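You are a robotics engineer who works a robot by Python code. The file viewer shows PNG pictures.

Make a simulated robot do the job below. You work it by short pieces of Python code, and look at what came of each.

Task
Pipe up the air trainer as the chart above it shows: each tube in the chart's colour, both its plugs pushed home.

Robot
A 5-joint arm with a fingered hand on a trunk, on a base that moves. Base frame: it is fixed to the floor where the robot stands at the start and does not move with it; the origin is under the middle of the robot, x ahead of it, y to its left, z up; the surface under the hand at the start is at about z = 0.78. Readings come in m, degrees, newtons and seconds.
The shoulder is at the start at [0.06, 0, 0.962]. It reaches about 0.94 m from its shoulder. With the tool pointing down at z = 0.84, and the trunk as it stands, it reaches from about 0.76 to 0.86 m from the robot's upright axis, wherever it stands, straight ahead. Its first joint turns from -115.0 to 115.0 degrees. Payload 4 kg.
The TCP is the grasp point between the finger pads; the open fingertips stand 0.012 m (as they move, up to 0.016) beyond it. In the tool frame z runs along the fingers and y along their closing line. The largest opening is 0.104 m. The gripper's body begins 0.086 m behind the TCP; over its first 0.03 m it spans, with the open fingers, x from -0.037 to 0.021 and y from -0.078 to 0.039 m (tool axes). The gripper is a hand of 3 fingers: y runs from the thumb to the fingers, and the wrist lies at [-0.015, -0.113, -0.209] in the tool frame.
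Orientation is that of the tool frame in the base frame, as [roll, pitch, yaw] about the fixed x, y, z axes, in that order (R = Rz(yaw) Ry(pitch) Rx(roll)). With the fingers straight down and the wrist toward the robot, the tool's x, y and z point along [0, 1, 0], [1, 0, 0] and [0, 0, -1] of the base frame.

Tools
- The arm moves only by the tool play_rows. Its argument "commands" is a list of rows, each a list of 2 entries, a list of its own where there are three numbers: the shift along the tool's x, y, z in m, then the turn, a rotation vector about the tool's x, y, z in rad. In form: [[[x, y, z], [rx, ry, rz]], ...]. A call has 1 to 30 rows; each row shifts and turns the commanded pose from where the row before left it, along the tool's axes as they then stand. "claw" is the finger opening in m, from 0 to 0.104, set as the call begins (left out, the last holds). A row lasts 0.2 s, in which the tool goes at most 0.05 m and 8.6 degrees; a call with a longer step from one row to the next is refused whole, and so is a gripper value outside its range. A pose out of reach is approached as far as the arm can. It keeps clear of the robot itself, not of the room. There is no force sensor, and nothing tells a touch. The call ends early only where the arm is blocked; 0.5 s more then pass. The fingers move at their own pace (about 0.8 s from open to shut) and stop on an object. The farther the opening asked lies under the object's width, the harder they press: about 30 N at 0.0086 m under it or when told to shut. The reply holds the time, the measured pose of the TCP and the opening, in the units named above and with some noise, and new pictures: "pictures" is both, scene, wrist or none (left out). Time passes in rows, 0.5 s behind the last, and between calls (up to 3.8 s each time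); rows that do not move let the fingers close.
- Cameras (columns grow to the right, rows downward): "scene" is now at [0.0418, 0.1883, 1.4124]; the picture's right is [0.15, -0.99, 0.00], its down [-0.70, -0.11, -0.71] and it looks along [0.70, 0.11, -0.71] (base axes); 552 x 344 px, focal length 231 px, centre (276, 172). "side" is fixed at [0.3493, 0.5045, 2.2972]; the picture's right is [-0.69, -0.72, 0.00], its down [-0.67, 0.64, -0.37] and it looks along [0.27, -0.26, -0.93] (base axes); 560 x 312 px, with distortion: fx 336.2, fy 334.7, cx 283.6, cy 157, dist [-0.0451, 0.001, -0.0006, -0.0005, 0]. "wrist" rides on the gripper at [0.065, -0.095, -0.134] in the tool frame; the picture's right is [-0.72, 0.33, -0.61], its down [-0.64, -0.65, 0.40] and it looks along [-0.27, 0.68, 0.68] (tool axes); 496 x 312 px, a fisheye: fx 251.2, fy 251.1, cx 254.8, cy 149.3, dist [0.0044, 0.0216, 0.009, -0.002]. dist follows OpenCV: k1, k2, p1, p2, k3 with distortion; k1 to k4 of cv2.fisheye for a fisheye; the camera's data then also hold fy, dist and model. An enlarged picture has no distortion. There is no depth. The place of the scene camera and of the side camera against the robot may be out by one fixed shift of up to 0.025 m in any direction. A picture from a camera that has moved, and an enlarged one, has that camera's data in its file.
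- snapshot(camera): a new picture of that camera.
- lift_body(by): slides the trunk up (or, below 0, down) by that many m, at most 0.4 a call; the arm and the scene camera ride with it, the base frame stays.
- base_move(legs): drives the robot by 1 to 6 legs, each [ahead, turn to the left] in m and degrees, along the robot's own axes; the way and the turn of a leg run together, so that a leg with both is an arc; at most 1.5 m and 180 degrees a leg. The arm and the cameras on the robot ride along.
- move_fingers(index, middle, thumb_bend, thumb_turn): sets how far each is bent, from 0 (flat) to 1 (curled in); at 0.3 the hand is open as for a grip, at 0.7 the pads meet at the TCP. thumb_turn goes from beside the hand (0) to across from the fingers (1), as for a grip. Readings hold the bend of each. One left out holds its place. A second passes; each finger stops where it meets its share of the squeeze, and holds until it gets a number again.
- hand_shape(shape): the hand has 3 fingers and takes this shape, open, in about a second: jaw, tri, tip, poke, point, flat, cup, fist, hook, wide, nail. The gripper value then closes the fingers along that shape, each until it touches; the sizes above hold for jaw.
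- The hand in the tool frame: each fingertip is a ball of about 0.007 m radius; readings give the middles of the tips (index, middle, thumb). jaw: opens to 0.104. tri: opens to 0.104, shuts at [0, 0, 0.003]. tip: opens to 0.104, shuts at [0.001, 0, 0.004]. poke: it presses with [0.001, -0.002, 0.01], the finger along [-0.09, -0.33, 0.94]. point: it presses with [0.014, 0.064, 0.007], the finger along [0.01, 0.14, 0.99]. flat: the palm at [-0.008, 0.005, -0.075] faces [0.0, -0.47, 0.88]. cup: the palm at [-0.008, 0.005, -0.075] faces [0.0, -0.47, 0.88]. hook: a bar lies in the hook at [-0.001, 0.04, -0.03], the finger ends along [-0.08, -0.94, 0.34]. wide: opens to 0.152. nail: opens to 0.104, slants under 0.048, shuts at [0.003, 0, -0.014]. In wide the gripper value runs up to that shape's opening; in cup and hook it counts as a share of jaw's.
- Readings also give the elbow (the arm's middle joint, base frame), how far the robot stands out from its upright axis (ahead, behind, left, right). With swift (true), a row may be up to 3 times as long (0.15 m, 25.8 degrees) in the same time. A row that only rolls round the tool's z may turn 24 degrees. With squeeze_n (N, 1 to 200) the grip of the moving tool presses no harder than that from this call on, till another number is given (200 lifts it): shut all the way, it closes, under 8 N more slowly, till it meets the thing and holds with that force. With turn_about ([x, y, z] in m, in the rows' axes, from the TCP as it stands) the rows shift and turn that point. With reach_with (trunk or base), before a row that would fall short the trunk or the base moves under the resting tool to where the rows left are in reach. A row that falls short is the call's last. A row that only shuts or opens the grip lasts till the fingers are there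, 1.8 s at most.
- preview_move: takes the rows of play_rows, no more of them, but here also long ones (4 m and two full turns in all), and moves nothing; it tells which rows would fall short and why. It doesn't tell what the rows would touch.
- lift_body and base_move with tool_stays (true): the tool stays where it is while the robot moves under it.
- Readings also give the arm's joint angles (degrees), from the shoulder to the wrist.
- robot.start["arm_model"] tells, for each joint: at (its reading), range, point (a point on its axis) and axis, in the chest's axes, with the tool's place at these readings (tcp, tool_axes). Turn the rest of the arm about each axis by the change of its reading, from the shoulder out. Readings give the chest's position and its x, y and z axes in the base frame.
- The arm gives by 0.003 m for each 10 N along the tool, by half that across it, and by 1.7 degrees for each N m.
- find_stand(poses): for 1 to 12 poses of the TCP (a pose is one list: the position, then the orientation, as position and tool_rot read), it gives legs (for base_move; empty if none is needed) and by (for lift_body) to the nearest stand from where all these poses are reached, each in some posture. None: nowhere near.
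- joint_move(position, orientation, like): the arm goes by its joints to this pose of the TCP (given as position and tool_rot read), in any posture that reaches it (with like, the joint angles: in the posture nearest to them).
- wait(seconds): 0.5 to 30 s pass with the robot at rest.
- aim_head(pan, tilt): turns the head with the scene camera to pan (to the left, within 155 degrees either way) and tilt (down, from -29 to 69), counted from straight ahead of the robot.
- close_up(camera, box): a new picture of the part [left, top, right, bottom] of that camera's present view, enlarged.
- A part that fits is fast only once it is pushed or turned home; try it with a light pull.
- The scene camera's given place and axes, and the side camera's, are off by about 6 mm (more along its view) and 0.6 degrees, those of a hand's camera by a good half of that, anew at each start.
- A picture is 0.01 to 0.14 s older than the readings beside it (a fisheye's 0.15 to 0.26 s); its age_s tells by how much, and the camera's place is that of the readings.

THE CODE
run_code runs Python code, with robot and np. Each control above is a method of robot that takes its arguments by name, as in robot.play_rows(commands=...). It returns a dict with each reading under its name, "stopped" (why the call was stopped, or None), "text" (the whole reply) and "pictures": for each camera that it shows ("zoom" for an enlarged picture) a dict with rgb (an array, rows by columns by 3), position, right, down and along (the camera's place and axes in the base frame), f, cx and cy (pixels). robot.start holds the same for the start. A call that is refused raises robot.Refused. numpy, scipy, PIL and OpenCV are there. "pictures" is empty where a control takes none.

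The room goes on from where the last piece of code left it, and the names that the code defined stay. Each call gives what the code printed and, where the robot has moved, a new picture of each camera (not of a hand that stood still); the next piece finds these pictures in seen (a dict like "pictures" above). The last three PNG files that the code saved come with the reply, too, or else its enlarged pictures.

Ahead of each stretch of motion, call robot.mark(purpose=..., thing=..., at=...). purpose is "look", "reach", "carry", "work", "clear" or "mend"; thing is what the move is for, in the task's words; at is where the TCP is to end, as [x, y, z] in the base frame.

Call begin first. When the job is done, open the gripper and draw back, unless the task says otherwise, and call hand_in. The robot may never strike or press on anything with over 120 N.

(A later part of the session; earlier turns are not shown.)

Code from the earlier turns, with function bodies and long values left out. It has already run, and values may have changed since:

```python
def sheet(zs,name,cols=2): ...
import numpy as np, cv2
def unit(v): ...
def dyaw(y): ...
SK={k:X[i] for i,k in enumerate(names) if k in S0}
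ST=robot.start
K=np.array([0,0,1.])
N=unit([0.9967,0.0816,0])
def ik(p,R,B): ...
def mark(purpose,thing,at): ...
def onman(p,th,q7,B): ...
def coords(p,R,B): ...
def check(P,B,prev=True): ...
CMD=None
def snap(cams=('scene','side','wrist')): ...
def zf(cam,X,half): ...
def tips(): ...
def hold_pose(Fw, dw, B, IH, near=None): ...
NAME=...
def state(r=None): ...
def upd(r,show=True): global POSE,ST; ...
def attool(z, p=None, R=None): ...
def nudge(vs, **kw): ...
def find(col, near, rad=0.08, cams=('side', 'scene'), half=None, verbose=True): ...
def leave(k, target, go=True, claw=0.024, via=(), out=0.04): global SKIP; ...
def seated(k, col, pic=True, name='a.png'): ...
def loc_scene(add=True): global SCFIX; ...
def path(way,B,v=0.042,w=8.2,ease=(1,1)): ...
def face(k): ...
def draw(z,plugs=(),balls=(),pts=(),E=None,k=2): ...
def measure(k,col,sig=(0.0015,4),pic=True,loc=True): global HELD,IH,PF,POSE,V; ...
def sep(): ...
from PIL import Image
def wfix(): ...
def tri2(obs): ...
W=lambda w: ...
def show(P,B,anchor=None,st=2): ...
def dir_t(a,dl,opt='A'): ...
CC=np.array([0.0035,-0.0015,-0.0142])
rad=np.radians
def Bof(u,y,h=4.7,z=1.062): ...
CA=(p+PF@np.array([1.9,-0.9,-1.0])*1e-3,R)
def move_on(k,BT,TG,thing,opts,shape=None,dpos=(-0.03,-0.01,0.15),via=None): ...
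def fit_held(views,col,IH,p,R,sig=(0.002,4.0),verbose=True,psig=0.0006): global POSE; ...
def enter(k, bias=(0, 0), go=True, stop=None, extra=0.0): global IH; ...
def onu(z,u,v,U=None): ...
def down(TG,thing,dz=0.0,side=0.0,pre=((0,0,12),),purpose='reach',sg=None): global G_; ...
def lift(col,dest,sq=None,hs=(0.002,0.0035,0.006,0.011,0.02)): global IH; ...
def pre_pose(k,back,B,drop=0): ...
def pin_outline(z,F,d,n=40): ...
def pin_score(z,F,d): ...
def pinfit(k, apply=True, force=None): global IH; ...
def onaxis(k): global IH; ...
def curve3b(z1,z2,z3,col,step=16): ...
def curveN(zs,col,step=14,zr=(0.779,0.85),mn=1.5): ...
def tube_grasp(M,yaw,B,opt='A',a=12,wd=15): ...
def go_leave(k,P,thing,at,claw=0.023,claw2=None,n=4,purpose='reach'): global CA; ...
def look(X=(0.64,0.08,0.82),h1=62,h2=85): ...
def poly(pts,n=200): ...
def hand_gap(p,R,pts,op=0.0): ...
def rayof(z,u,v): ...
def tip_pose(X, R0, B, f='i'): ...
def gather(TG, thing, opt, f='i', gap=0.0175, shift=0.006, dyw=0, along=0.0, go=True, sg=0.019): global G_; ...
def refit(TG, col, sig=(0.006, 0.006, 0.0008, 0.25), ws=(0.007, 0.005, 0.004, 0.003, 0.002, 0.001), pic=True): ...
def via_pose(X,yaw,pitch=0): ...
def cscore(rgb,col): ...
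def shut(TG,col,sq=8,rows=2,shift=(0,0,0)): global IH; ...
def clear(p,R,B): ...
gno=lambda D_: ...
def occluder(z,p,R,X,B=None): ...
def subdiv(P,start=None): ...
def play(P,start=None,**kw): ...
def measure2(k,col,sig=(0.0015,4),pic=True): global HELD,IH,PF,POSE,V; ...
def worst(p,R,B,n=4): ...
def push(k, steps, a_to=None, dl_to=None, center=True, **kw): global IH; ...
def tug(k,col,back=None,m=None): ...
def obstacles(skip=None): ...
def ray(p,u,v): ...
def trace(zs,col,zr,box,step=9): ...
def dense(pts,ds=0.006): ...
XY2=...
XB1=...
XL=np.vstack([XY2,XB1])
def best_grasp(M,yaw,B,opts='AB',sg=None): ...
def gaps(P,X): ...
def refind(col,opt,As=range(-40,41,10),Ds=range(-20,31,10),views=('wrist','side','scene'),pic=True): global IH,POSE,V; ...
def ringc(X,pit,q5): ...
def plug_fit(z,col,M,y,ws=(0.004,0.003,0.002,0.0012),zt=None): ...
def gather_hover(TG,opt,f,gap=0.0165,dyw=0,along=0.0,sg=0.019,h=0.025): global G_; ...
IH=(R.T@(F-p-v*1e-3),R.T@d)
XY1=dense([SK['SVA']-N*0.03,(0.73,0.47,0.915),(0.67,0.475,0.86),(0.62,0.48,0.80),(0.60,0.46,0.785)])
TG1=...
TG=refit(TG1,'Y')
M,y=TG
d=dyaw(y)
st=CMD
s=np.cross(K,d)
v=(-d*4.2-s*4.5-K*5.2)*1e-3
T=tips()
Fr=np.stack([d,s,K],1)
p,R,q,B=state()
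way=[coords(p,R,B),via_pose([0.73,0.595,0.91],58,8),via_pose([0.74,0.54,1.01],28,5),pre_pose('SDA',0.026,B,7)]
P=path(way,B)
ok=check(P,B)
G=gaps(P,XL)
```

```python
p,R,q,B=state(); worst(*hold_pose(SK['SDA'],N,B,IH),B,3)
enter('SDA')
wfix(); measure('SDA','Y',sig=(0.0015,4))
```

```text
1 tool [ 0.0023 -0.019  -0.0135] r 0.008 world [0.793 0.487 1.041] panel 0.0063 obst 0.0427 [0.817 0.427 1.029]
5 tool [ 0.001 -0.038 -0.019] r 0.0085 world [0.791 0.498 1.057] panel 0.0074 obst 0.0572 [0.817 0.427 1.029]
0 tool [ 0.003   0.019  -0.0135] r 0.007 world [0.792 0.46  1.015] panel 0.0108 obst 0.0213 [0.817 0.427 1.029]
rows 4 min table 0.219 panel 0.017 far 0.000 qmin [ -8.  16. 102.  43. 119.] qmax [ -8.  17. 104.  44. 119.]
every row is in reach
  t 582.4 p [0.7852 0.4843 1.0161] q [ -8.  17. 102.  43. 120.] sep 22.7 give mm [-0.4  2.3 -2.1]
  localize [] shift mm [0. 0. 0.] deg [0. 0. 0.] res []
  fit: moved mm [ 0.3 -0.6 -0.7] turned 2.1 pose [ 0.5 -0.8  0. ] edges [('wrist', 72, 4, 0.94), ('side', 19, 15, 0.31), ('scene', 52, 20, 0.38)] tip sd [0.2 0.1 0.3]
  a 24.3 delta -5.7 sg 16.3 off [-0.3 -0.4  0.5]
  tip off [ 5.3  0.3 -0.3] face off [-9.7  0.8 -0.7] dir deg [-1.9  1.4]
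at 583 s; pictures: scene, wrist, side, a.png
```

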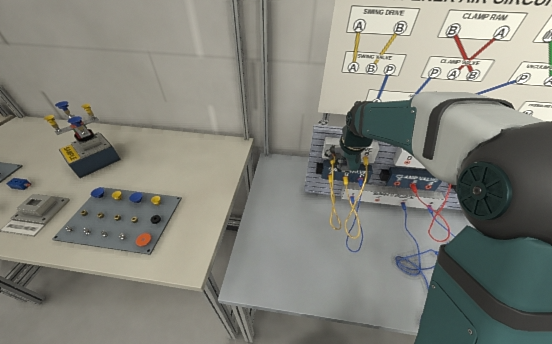

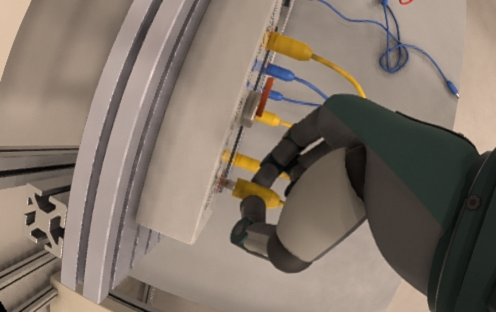

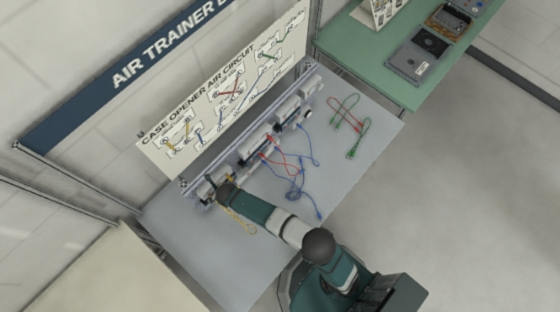

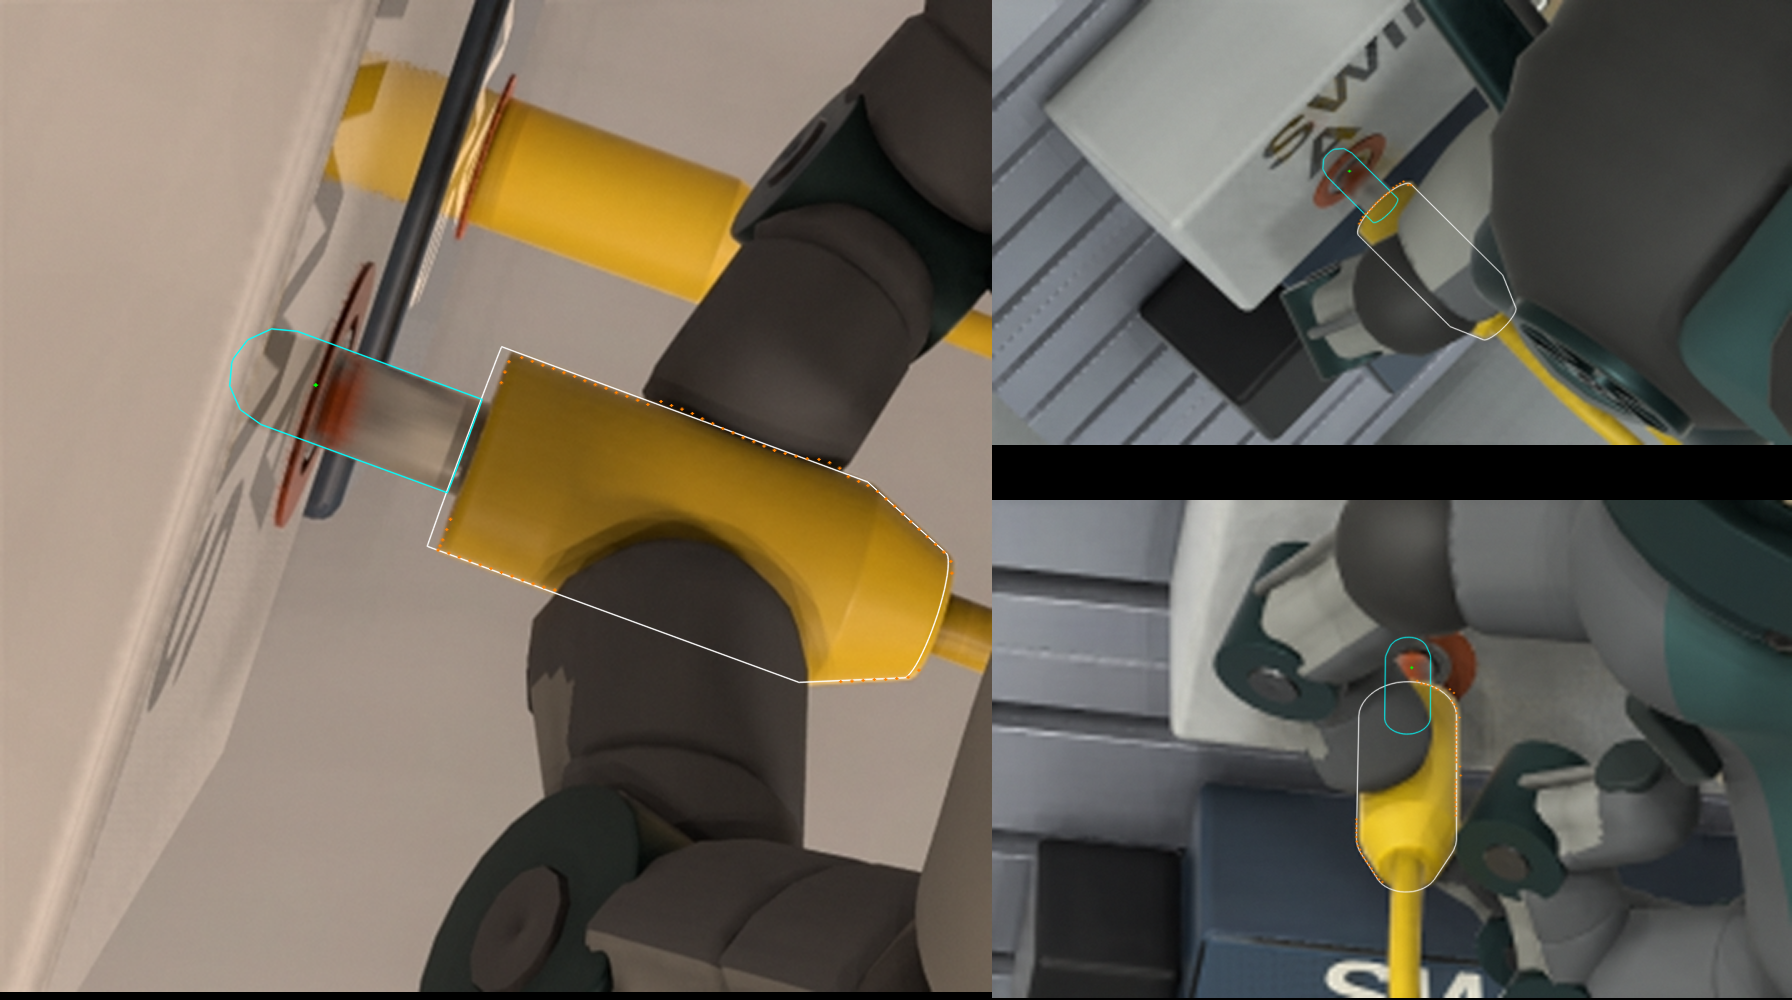

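```python
onaxis('SDA'); mark('work','plug into socket '+NAME['SDA'],state()[0]+N*0.011)
nudge([[2.5,-0.5,0.5],[2.5,-0.4,0.4],[2.5,0,0]])
nudge([[1.5,0,0],[3.2,0,0],[3.3,0,0],[3.3,0,0]],claw=0.0,squeeze_n=27)
wfix(); measure('SDA','Y',sig=(0.0022,2))
if face('SDA')[0]>-0.6:
    g=-(state()[0]-CA[0])@N*1000; tug('SDA','Y',back=g+6,m=measure)
```

```text
t 584.1 p [0.7918 0.4832 1.0166] q [ -8.  18. 101.  44. 120.] sep 23.0 give mm [-1.5  1.5 -2.4]
  t 585.6 p [0.7987 0.4841 1.0172] q [ -8.  19.  99.  44. 120.] sep 23.1 give mm [-5.8  1.9 -1.7]
  localize [] shift mm [0. 0. 0.] deg [0. 0. 0.] res []
  fit: moved mm [-2.4  0.9 -0.6] turned 2.1 pose [ 0.1 -1.  -0.1] edges [('wrist', 64, 3, 0.86), ('side', 9, 10, 0.55), ('scene', 53, 21, 0.79)] tip sd [0.2 0.2 0.3]
  a 24.7 delta -7.5 sg 13.8 off [-0.1  0.1  0.3]
  tip off [15.8 -0.4  0.3] face off [ 0.8 -0.3 -0.3] dir deg [-0.4  2.3]
  t 586.7 p [0.7963 0.4837 1.0177] q [ -8.  18. 100.  44. 120.] sep 21.1 give mm [ 3.5  1.7 -1.3]
  localize [] shift mm [0. 0. 0.] deg [0. 0. 0.] res []
  fit: moved mm [ 1.2 -0.8  0.6] turned 0.6 pose [ 0.1 -0.8 -0.1] edges [('wrist', 71, 4, 0.65), ('side', 7, 14, 1.34), ('scene', 55, 18, 0.6)] tip sd [0.3 0.2 0.4]
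  a 25.0 delta -7.0 sg 14.9 off [-0.3 -0.3  0.6]
  tip off [14.7  0.1  1.1] face off [-0.3  0.2  0.6] dir deg [-0.4  1.9]
  holds SDA
at 587 s; pictures: scene, wrist, side, a.png
```

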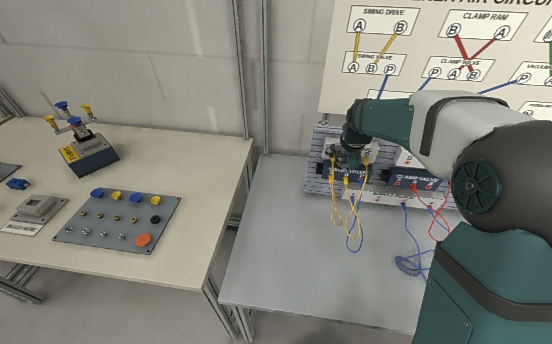

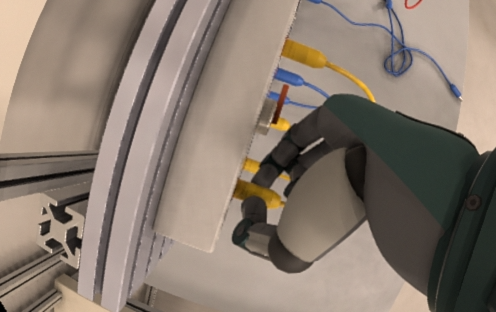

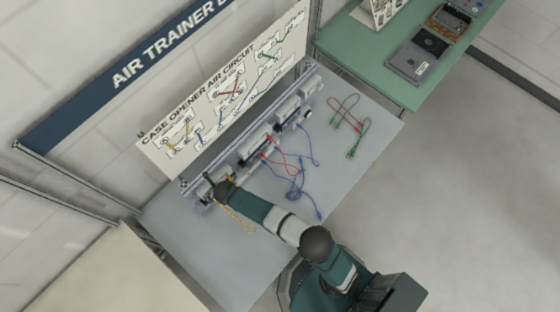

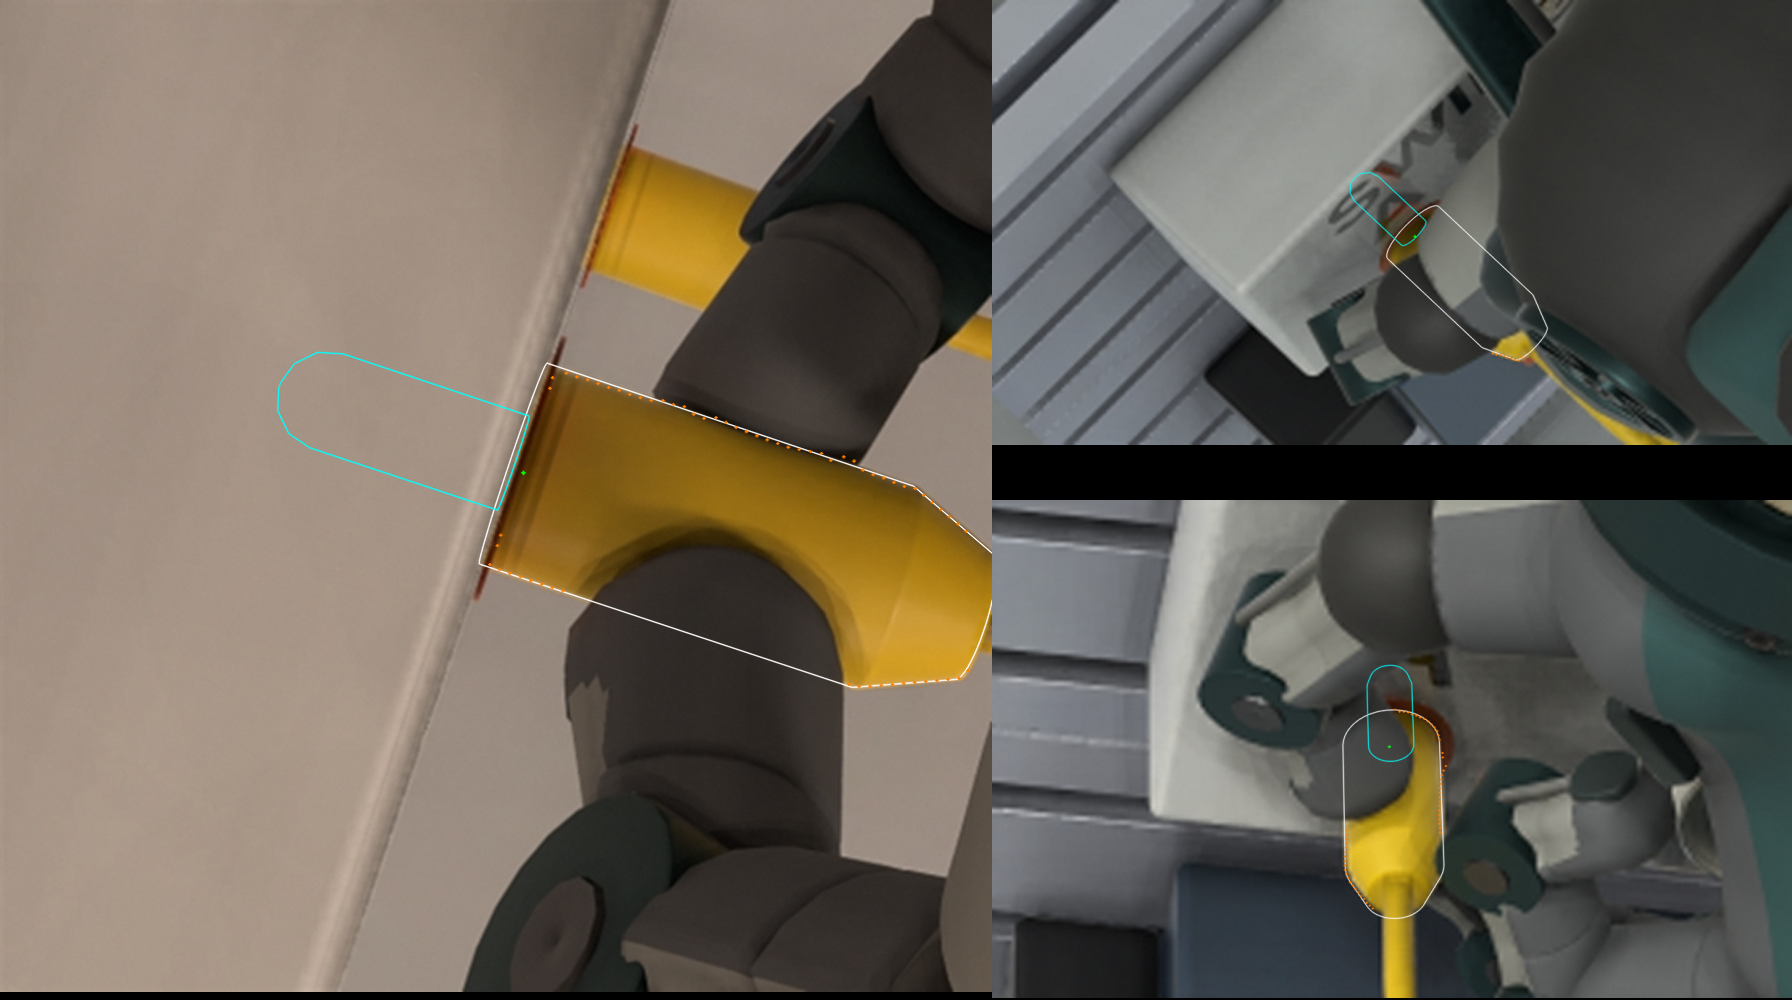

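```python
snap(); X=np.array([0.635,0.16,0.795])
Image.fromarray(draw(zf('side',X,42),k=2)['rgb']).save('a.png')
X2=np.array([0.625,0.20,0.795]); Z3=[zf('side',X2,14),zf('scene',X2,24),attool(zf('wrist',X2,40))]
sheet([draw(z,k=2) for z in Z3[:2]],'b.png',1); Image.fromarray(draw(Z3[2],k=2)['rgb']).save('c.png')
```

```text
at 587 s; pictures: a.png, b.png, c.png
```

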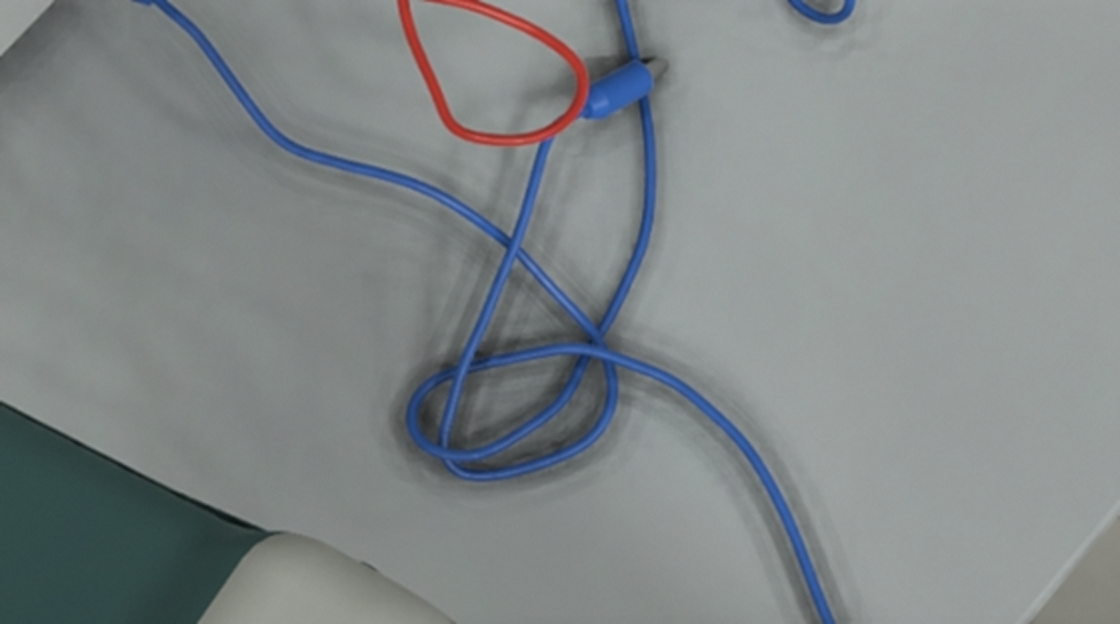

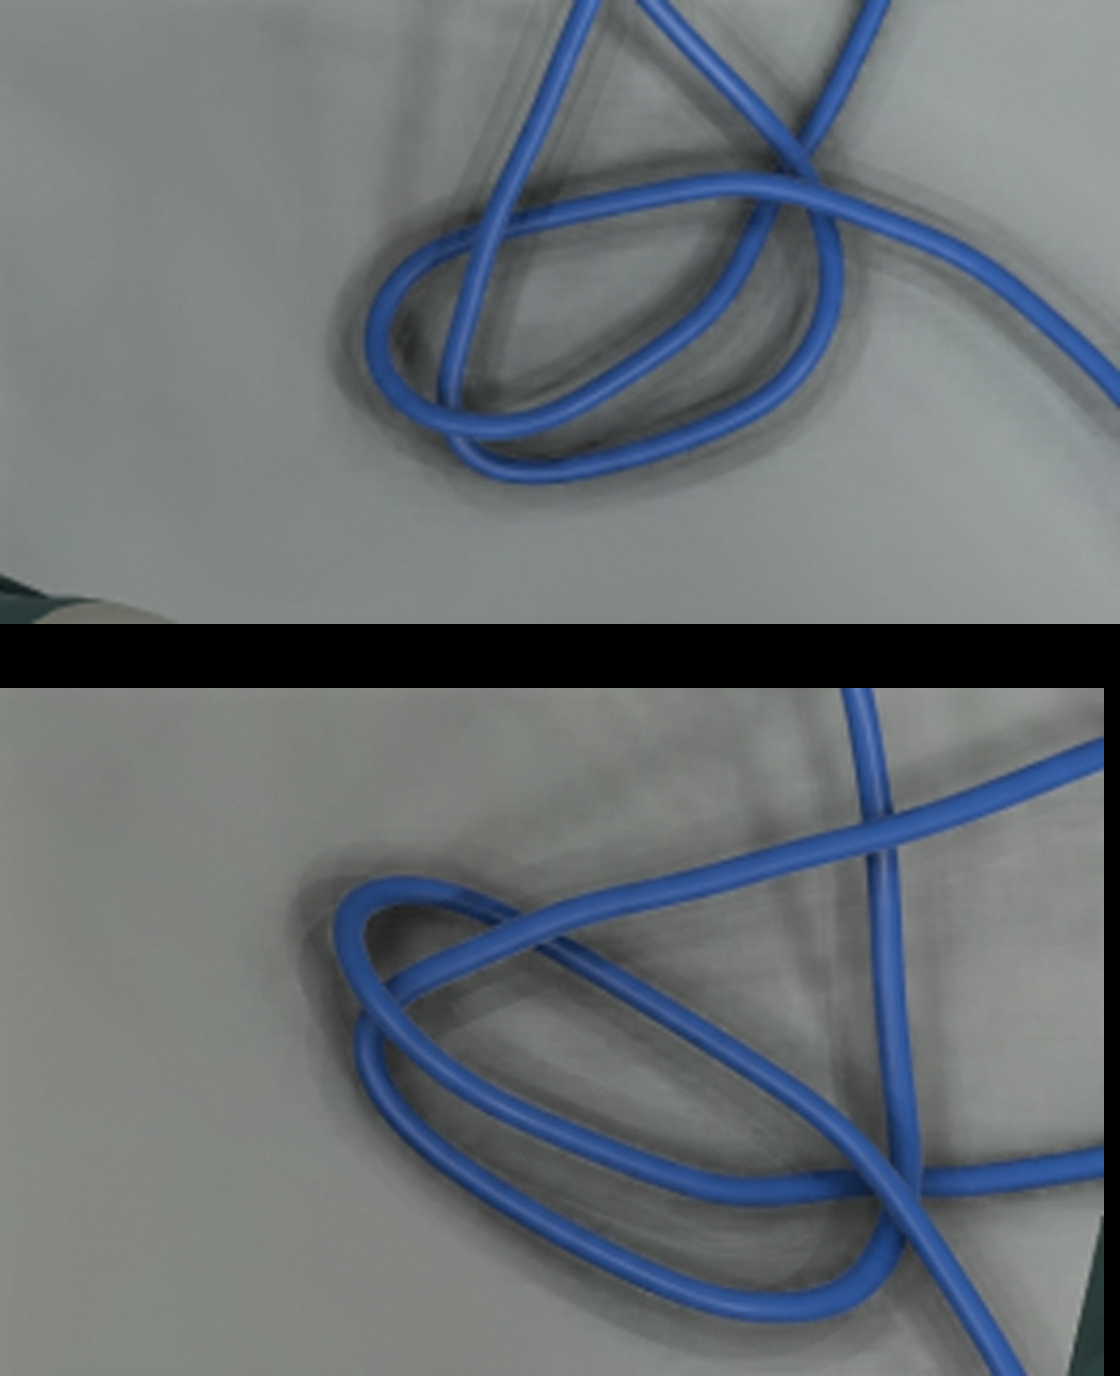

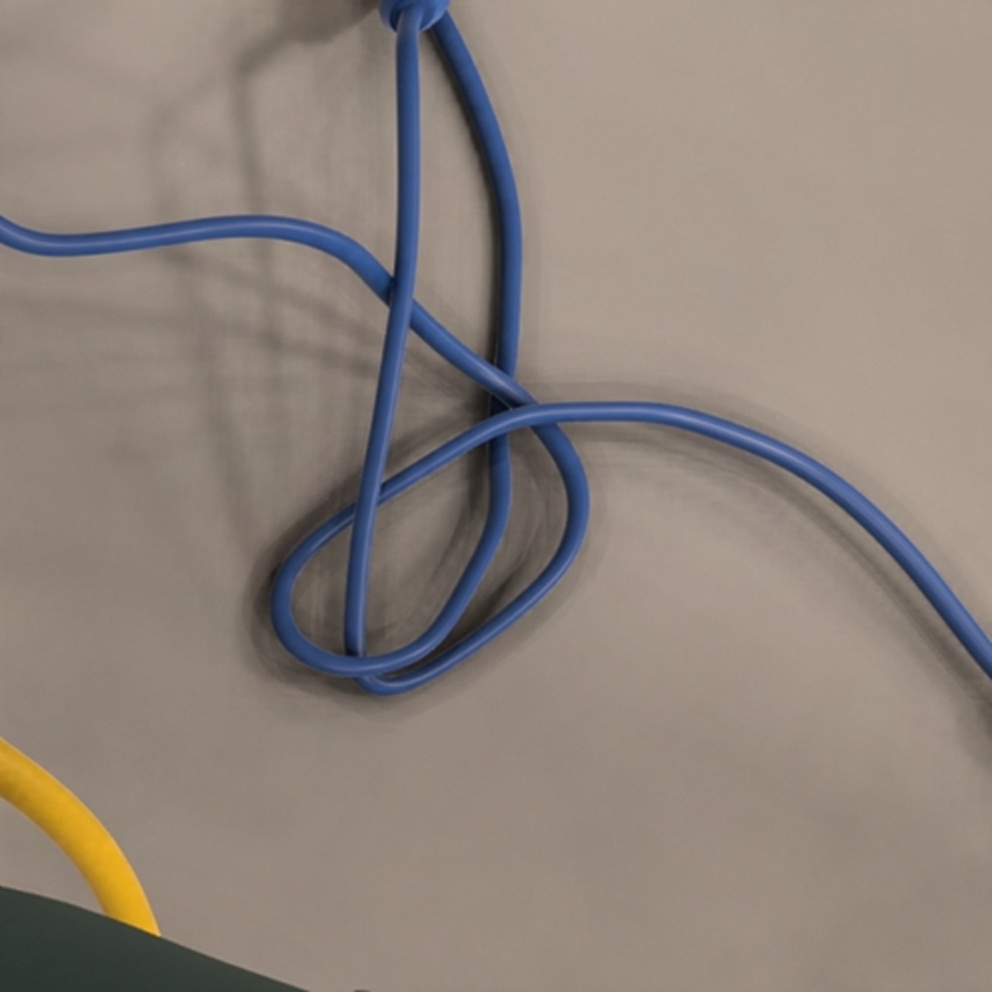

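```python
X2=np.array([0.585,0.175,0.79]); Z3=[zf('side',X2,18),attool(zf('wrist',X2,45))]
XF=curveN(Z3,'B',step=14,zr=(0.779,0.83),mn=1.2); XF=XF[np.argsort(XF[:,0])]; print(XF.round(4).tolist())
sheet([draw(Z3[0],pts=list(XF),k=2)],'a.png',1)
for n_,near in (('B3f',[.474,.177,.788]),('B3b',[.72,.06,.788]),('B2b',[.679,.084,.788])): print(n_); find('B',np.array(near),0.03,cams=('side',))
XR1=None; Zr=[zf('side',np.array([0.71,0.16,0.95]),30),attool(zf('wrist',np.array([0.71,0.16,0.95]),60))]; sheet([draw(z,k=1) for z in Zr],'b.png',2)
```

```text
[[0.5066, 0.1619, 0.7861], [0.512, 0.1594, 0.7867], [0.5164, 0.1575, 0.7873], [0.5224, 0.1549, 0.7873], [0.5267, 0.1531, 0.7873], [0.5307, 0.1516, 0.7875], [0.5351, 0.1501, 0.7878], [0.5901, 0.146, 0.7847], [0.5946, 0.1802, 0.7884], [0.595, 0.1469, 0.7824], [0.595, 0.1849, 0.7878], [0.5951, 0.1759, 0.7887], [0.5963, 0.1896, 0.787], [0.5966, 0.1709, 0.7881], [0.5987, 0.1954, 0.7864], [0.5991, 0.1667, 0.7881], [0.6006, 0.1994, 0.7856], [0.6023, 0.1631, 0.7878], [0.6035, 0.2047, 0.7847], [0.6037, 0.1496, 0.779], [0.6066, 0.1595, 0.787], [0.6071, 0.1896, 0.8106], [0.6073, 0.195, 0.8123], [0.6074, 0.1522, 0.7816], [0.6075, 0.1848, 0.8086], [0.6091, 0.178, 0.8055], [0.6102, 0.1564, 0.7873], [0.6109, 0.1731, 0.8029], [0.6118, 0.1945, 0.7895], [0.6128, 0.2013, 0.7904], [0.6134, 0.1677, 0.7989], [0.6144, 0.2083, 0.7915], [0.6147, 0.2178, 0.8066], [0.6171, 0.1556, 0.7821], [0.6184, 0.2206, 0.7807], [0.6188, 0.1602, 0.7844], [0.6209, 0.1468, 0.7836], [0.6214, 0.164, 0.7907], [0.6221, 0.2157, 0.779], [0.6228, 0.1414, 0.7836], [0.6241, 0.1698, 0.7958], [0.6245, 0.1816, 0.8192], [0.6246, 0.2197, 0.7807], [0.6251, 0.155, 0.7938], [0.6259, 0.1878, 0.8263], [0.6273, 0.2192, 0.8203], [0.6277, 0.2219, 0.7873], [0.6298, 0.1894, 0.8172], [0.6305,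 0.2167, 0.7887], [0.6313, 0.2113, 0.83], [0.6315, 0.1947, 0.8223], [0.632, 0.153, 0.7884], [0.6329, 0.1993, 0.8269], [0.634, 0.2239, 0.7873], [0.6348, 0.2096, 0.7913], [0.6393, 0.223, 0.7873], [0.6405, 0.2003, 0.7952], [0.6416, 0.1958, 0.795], [0.6428, 0.2046, 0.8012], [0.643, 0.2203, 0.7864], [0.6437, 0.1921, 0.7972], [0.6461, 0.1856, 0.7995], [0.6463, 0.2144, 0.7858], [0.6473, 0.2097, 0.7853], [0.6479, 0.1808, 0.8009], [0.6495, 0.1767, 0.8015]]
B3f
  found B side [0.4735 0.176  0.788 ] yaw 158.0 good edges 101
B3b
  found B side [0.7161 0.0505 0.788 ] yaw -31.2 good edges 112
B2b
  found B side [0.6772 0.0832 0.788 ] yaw -100.4 good edges 54
at 587 s; pictures: a.png, b.png
```

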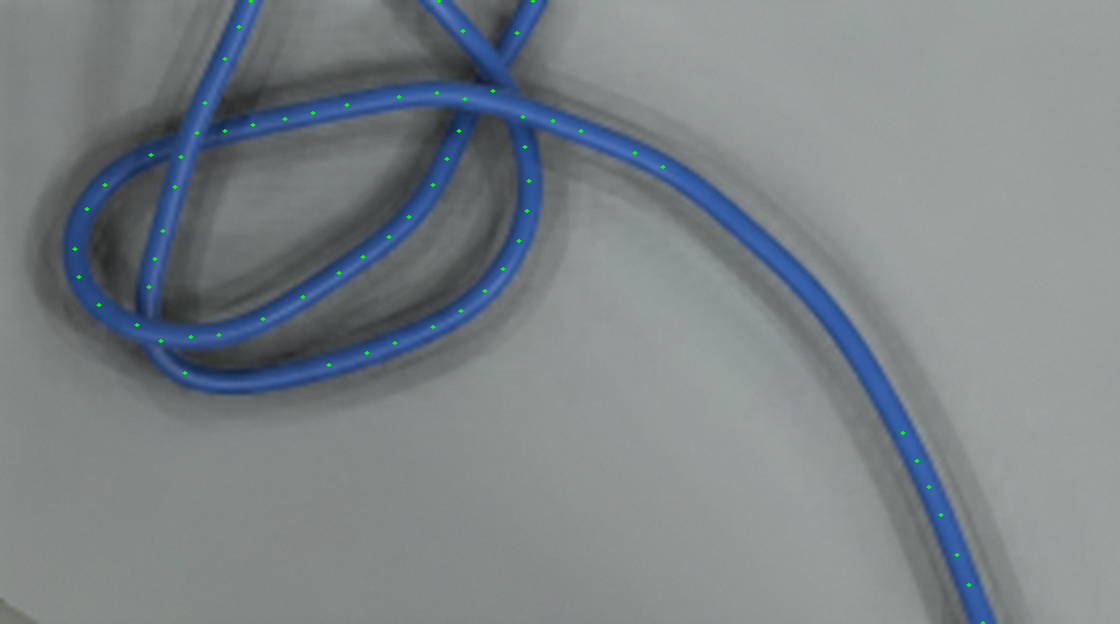

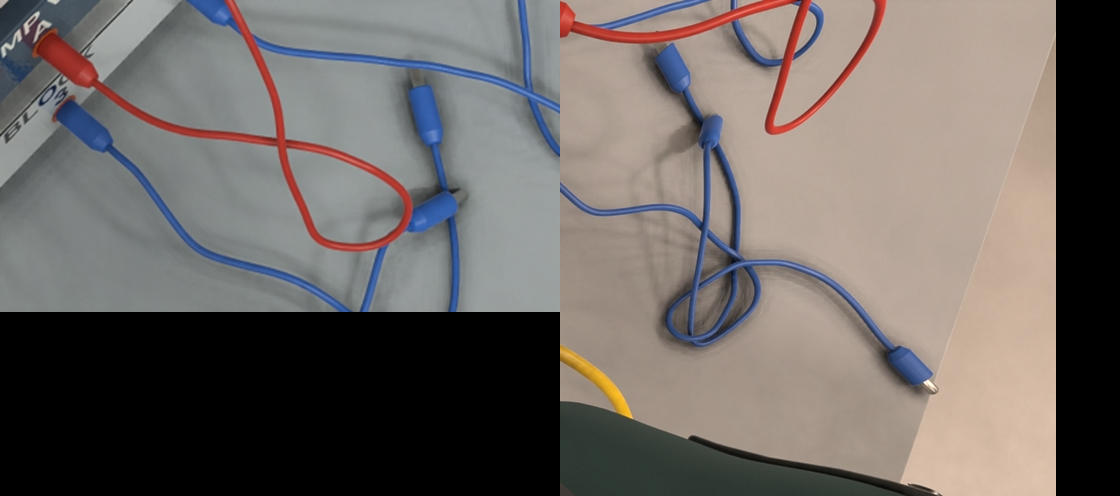

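```python
XY1=dense([SK['SVA']-N*0.03,(0.73,0.465,0.925),(0.67,0.45,0.91),(0.62,0.44,0.90),(0.61,0.46,0.90),(0.65,0.47,0.93),(0.72,0.475,1.0),SK['SDA']-N*0.03])
for o in ([(Zr[0],385,243),(Zr[1],215,131)],[(Zr[0],315,235),(Zr[1],213,125)],[(Zr[0],408,215),(Zr[1],300,70)]): print(tri2(o))
XR1=dense([SK['CVA']-N*0.03,(0.76,0.175,0.93),(0.72,0.145,0.93),(0.68,0.125,0.925),(0.655,0.14,0.915),(0.665,0.165,0.905),(0.69,0.17,0.92),(0.73,0.15,0.98),SK['CRA']-N*0.03])
XL=np.vstack([XY2,XB1,XY1,XR1])
p,R,q,B=state(); Mc=np.array([0.57,0.1445,0.7885]); gp,gR=tube_grasp(Mc,rad(2),B,'B',24,wd=15); cg=coords(gp,gR,B); print(cg[:3],np.degrees(cg[3:]))
via=[W([0.72,0.41,1.10,160,105]),W([0.62,0.25,1.06,160,75]),np.r_[cg[0]+0.005,cg[1]+0.01,0.90,cg[3]+rad(4),cg[4]]]
P=leave('SDA',cg+[0,0,0.028,0,0],go=False,via=via,out=0.04); print(gaps(P,XL)); show(P,B,st=3)
```

```text
(array([0.6656, 0.1348, 0.8652]), [array([0. , 1.9]), array([-0.2, -1.7])])
(array([0.6833, 0.165 , 0.8996]), [array([0.1, 3. ]), array([-0.3, -3. ])])
(array([0.6578, 0.1295, 0.908 ]), [array([0.2, 4.4]), array([-0.3, -4.6])])
  tube grasp [29.  0. 19.] [ 40.  38. 150. -53.  43.] [0.001 0.203]
[0.5746 0.1448 0.7742] [134.8223  42.6401]
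rows 18 min table 0.029 panel 0.007 far 0.000 qmin [ -8. -12. 100. -48.  43.] qmax [ 40.  31. 153.  50. 119.]
would fall short: row 14, 15, 16, 17, 18 (row 14: joint 3 at its end (1 is at the shoulder); short by 0.03 m and 5.0 degrees; the last pose is in reach with the trunk moved by 0.1 m; with reach_with the robot looks for a place from which the rows are in reach)
[1, 13, 27, 55, 81, 100, 120, 144, 144, 135, 122, 96, 74, 61, 64, 84, 92, 96]
[0.796 0.483 1.018] [ -8.  18. 100.  44. 119.] [ 0.218 -0.002] head 4 pitch 2 
[0.744 0.435 1.08 ] [ -3.   5. 108.  48. 113.] [0.282 0.046] head 6 pitch 4 
[0.673 0.344 1.091] [  8.  -8. 120.  48.  93.] [0.297 0.113] head 14 pitch 4 
[0.617 0.244 1.056] [ 24. -12. 129.  43.  73.] [0.266 0.169] head 16 pitch 1 
[0.588 0.175 0.962] [ 35.  -7. 146.   8.  49.] [0.184 0.185] head 28 pitch 2 
[0.576 0.147 0.845] [ 40.  19. 153. -36.  43.] [0.073 0.199] head 29 pitch 3 
[0.575 0.145 0.802] [ 40.  31. 152. -48.  43.] [0.029 0.2  ] head 28 pitch 4
at 587 s; pictures: scene, wrist, side
```

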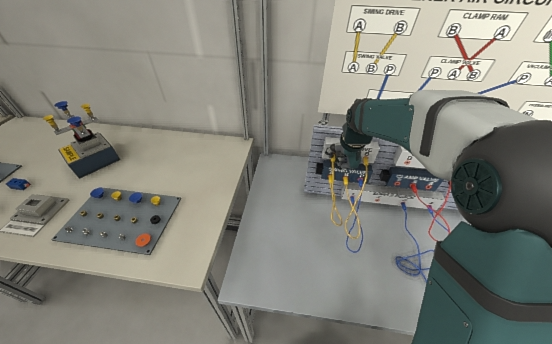

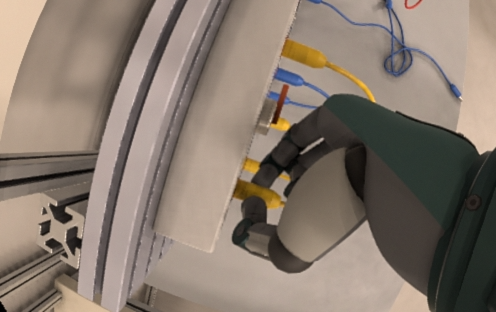

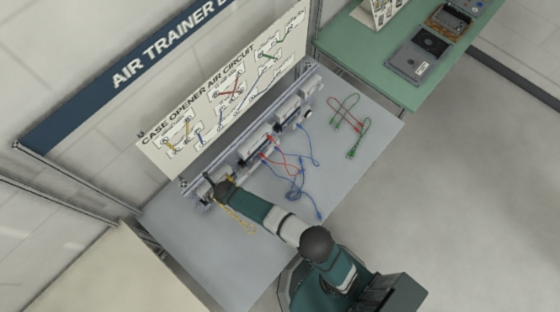

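```python
XR1=dense([SK['CVA']-N*0.03,(0.76,0.175,0.928),(0.72,0.14,0.905),(0.68,0.12,0.875),(0.665,0.135,0.865),(0.683,0.165,0.90),(0.72,0.155,0.965),SK['CRA']-N*0.03]); XL=np.vstack([XY2,XB1,XY1,XR1])
for dz in (0.08,0.12,0.16):
    B2_=B+[0,0,dz,0]; BR=Bof(0.23,0.0,z=1.062+dz); print('dz',dz); tube_grasp(Mc,rad(2),B2_,'B',24,wd=15)
    for k,opt in (('S2','A'),('S2','B'),('CVP','A'),('VVP','A'),('CVB','B'),('CUP','A'),('VPI','B')):
        n=dir_t(30,0,opt); p_,R_=hold_pose(SK[k],N,BR,(CC+n*0.019,n)); print('  ',k,opt,np.degrees(ik(p_,R_,BR)[0]).round(0),end='')
    print()
```

```text
dz 0.08
  tube grasp [29.  0. 19.] [ 40.  56. 142. -64.  43.] [0.001 0.203]
   S2 A [-26.  50.  98.   6. -81.]   S2 B [-23.  49. 107.  -2. 134.]   CVP A [-23.  37. 103.  15. -84.]   VVP A [  -1.   33.  111.   12. -109.]   CVB B [ -9.  32. 117.   7. 119.]   CUP A [  15.   25.  106.   25. -125.]   VPI B [  4.  19. 116.  21. 105.]
dz 0.12
  tube grasp [29.  0. 19.] [ 40.  64. 137. -67.  43.] [0.001 0.203]
   S2 A [-26.  56.  96.   2. -81.]   S2 B [-23.  55. 104.  -5. 134.]   CVP A [-23.  42. 102.  10. -84.]   VVP A [  -1.   38.  111.    8. -109.]   CVB B [ -9.  38. 116.   2. 119.]   CUP A [  15.   29.  107.   20. -125.]   VPI B [  4.  24. 117.  15. 105.]
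dz 0.16
  tube grasp [29.  0. 19.] [ 40.  72. 132. -69.  43.] [0.001 0.203]
   S2 A [-26.  61.  93.  -0. -81.]   S2 B [-23.  61. 101.  -8. 134.]   CVP A [-23.  47. 101.   6. -84.]   VVP A [  -1.   44.  110.    3. -109.]   CVB B [ -9.  44. 115.  -2. 119.]   CUP A [  15.   33.  108.   14. -125.]   VPI B [  4.  29. 118.  10. 105.]
at 587 s; pictures: none, as the robot has not moved
```

```python
p,R,q,B=state(); c0=coords(p,R,B); u=unit(-R[:,2]-0.3*N); c1=c0+np.r_[u*0.04,0,0]
P=[(p,onman(p,c0[3],c0[4],B))]+path([c0,c1,c1+[-0.02,-0.005,0.01,0,0]],B,v=0.03)
mark('clear','plug in socket '+NAME['SDA'],P[-1][0]); play(P,start=P[0],claw=0.023,squeeze_n=12)
mark('reach','blue tube, by its front strand',Mc)
r=upd(robot.lift_body(by=0.12)); p,R,q,B=state(); print(B); loc_scene(); seated('SDA','Y',pic=False)
gp,gR=tube_grasp(Mc,rad(2),B,'B',24,wd=15); cg=coords(gp,gR,B); c0=coords(p,R,B)
way=[c0,W([0.635,0.28,1.10,160,80]),np.r_[0.585,0.17,0.95,rad(152),rad(50)],np.r_[cg[0]+0.002,cg[1]+0.003,0.85,cg[3]+rad(3),cg[4]],cg+[0,0,0.028,0,0]]
P=path(way,B); ok=check(P,B); print(gaps(P,XL))
```

```text
t 588.9 p [0.7491 0.4575 1.0505] q [ -6.   8. 108.  46. 120.] sep 38.8 give mm [ 0.1  3.  -2. ]
t 591.0 stop None p [0.7488 0.4575 1.1693] w 0.0242 q [ -6.2   8.4 108.3  46.1 119.6] tips [0.0019, 0.019, -0.014] [0.0027, -0.0198, -0.0148] bend [0.72, 0.93, 0.5, 1.0]
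[0.1826 0.3371 1.1816 0.074 ]
  scene fix [ 0.1  0.1  0.2  0.  -0.1 -0.1] 6 rms 0.13
  seated SDA [('side', [-0.3, 0.9], 51), ('scene', [-0.1, 0.4], 68)]
  tube grasp [29.  0. 19.] [ 40.  64. 137. -66.  43.] [0.001 0.203]
rows 16 min table 0.029 panel 0.104 far 0.000 qmin [ -4.  -4. 111. -64.  43.] qmax [ 40.  59. 147.  45. 117.]
every row is in reach
[134, 135, 143, 152, 164, 169, 154, 137, 122, 111, 104, 92, 78, 75, 83, 89]
at 591 s; pictures: scene, wrist, side, 3249_zoom.png, 3252_zoom.png, 3253_zoom.png
```

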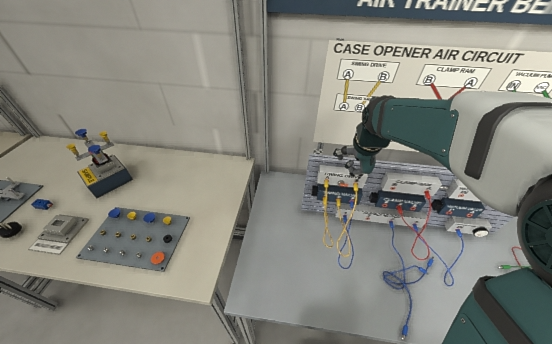

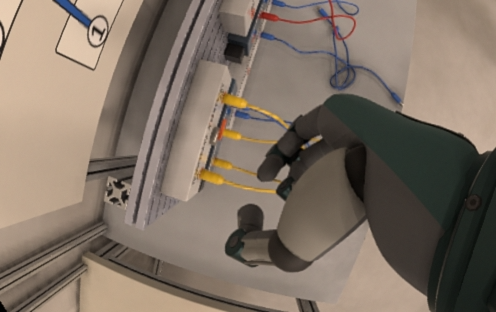

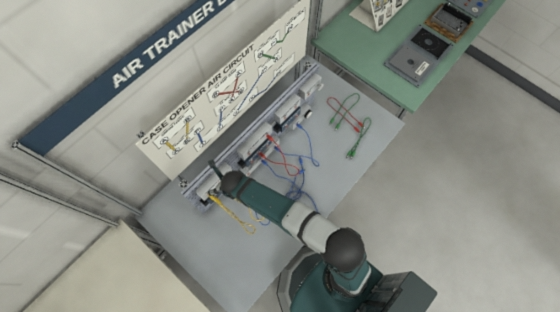

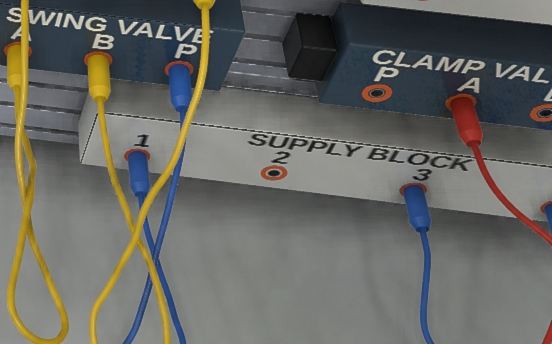

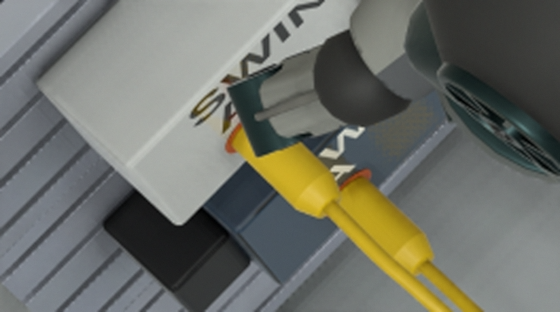

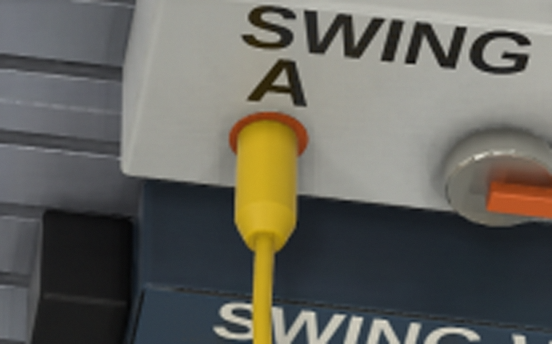

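```python
snap(); Zs=[zf('side',Mc,14),zf('scene',Mc,22)]
way=[c0,W([0.635,0.28,1.10,163,80]),np.r_[0.585,0.17,0.95,rad(160),rad(50)],np.r_[cg[0]+0.002,cg[1]+0.003,0.85,cg[3]+rad(6),cg[4]],cg+[0,0,0.026,0,0]]
P=path(way,B); ok=check(P,B); print(gaps(P,XL))
if ok:
    play(P,claw=0.018); snap(); zw=attool(zf('wrist',Mc,55))
    XF=curveN([zw]+Zs,'B',step=18,zr=(0.779,0.81),mn=1.0); XF=XF[np.argsort(XF[:,0])]; print(XF[(XF[:,1]<0.162)&(XF[:,0]<0.615)].round(4).tolist())
    Tg=[gp+gR@np.array(ST['fingertips'][i]) for i in(0,2)]; print(np.round(Tg,4))
    Image.fromarray(draw(zw,pts=list(XF),balls=[(t,.007) for t in Tg],k=2)['rgb']).save('a.png')
```

```text
rows 16 min table 0.027 panel 0.104 far 0.000 qmin [ -4.  -3. 111. -64.  43.] qmax [ 40.  59. 144.  45. 116.]
every row is in reach
[134, 135, 143, 153, 165, 167, 151, 133, 118, 108, 100, 86, 75, 75, 83, 90]
  t 594.5 p [0.5725 0.144  0.8021] q [ 40.  58. 141. -64.  42.] sep 33.5 give mm [-2.2 -0.6  1.9]
[[0.5881, 0.1453, 0.7842], [0.5912, 0.1466, 0.7858], [0.5964, 0.1489, 0.7864], [0.6, 0.1505, 0.7866], [0.6037, 0.152, 0.7866], [0.6077, 0.1539, 0.7866], [0.6098, 0.1569, 0.7897]]
[[0.5771 0.1281 0.7864]
 [0.5629 0.1584 0.7887]]
at 595 s; pictures: scene, wrist, side, a.png
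```

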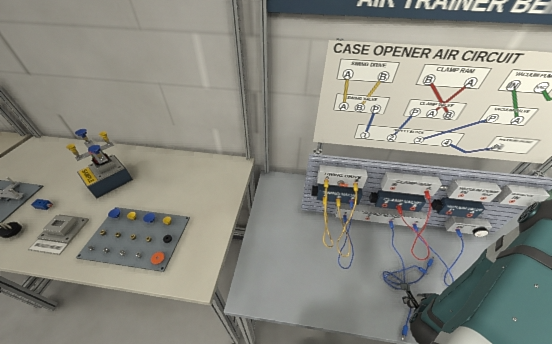

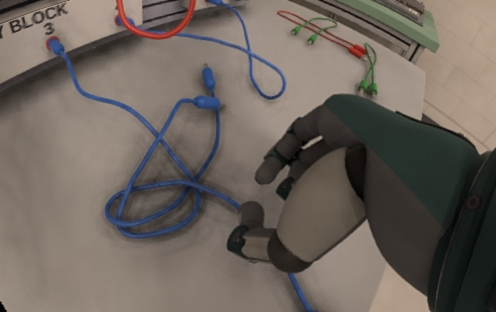

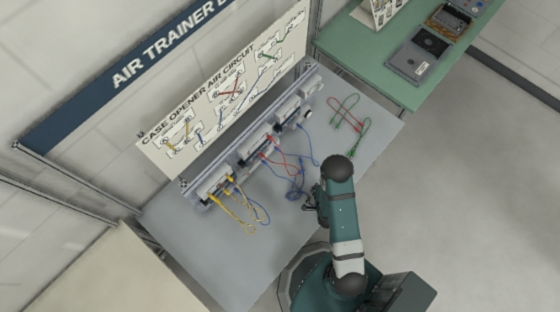

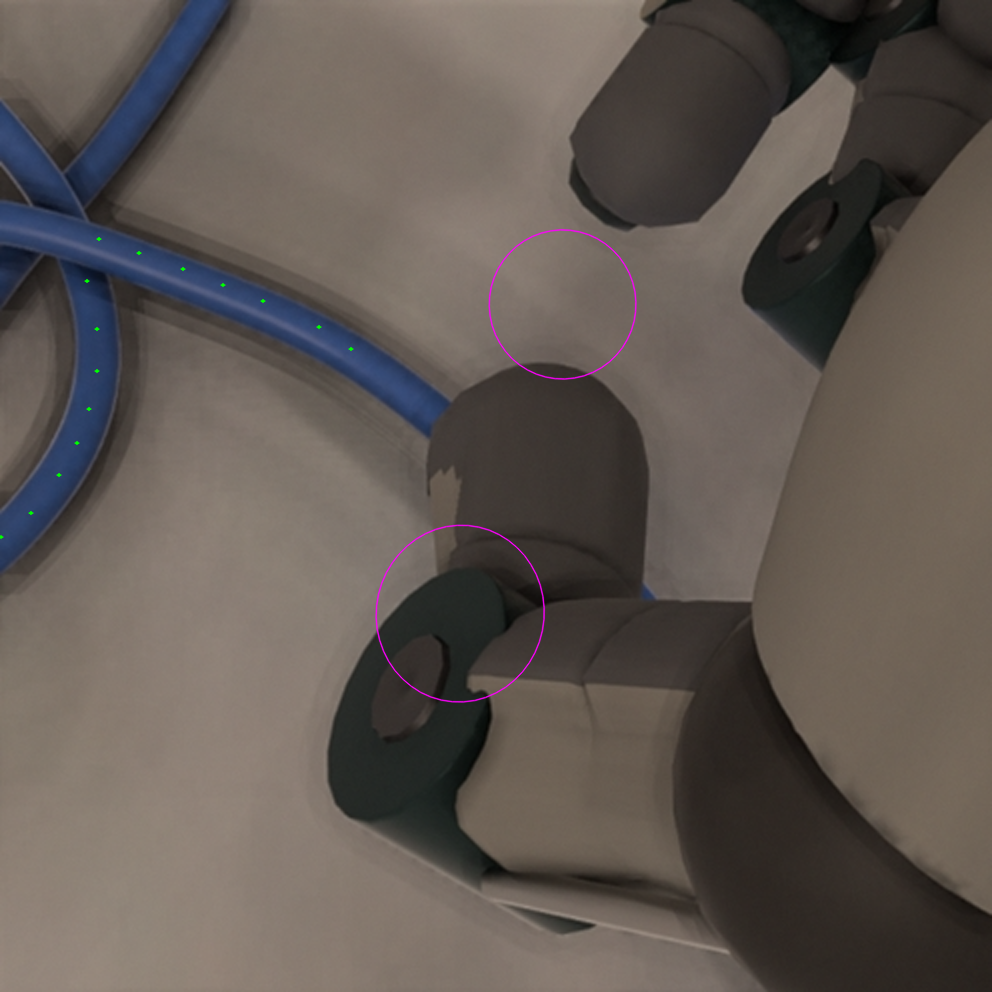

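```python
p,R,q,B=state(); P=path([coords(p,R,B),cg+[0.002,0.0005,0.010,0,0],cg+[0.002,0.0005,-0.0005,0,0]],B,v=0.016); play(P); z1=wfix()
upd(robot.play_rows(commands=[[[0,0,0],[0,0,0]]],claw=0.0,squeeze_n=16,pictures='none'),show=False); print(sep(),ST['fingertips']); z2=wfix()
st=CMD; mark('carry','blue tube, out of the winding',p+[0,0,0.3]); play([(st[0]+K*h,st[1]) for h in (0.003,0.009,0.02)],start=st); z3=wfix(); sheet([z1,z2,z3],'a.png',3)
```

```text
t 595.7 p [0.5778 0.1456 0.775 ] q [ 40.  64. 137. -66.  43.] sep 33.5 give mm [1.2 0.2 1.2]
20.21360927692034 [[0.004, 0.007, -0.0132], [-0.0085, -0.004, -0.047], [0.0027, -0.0131, -0.0149]]
  t 598.0 p [0.5762 0.146  0.7936] q [ 40.  60. 139. -65.  43.] sep 12.8 give mm [-0.4  0.7 -0.2]
at 598 s; pictures: scene, wrist, side, a.png
```

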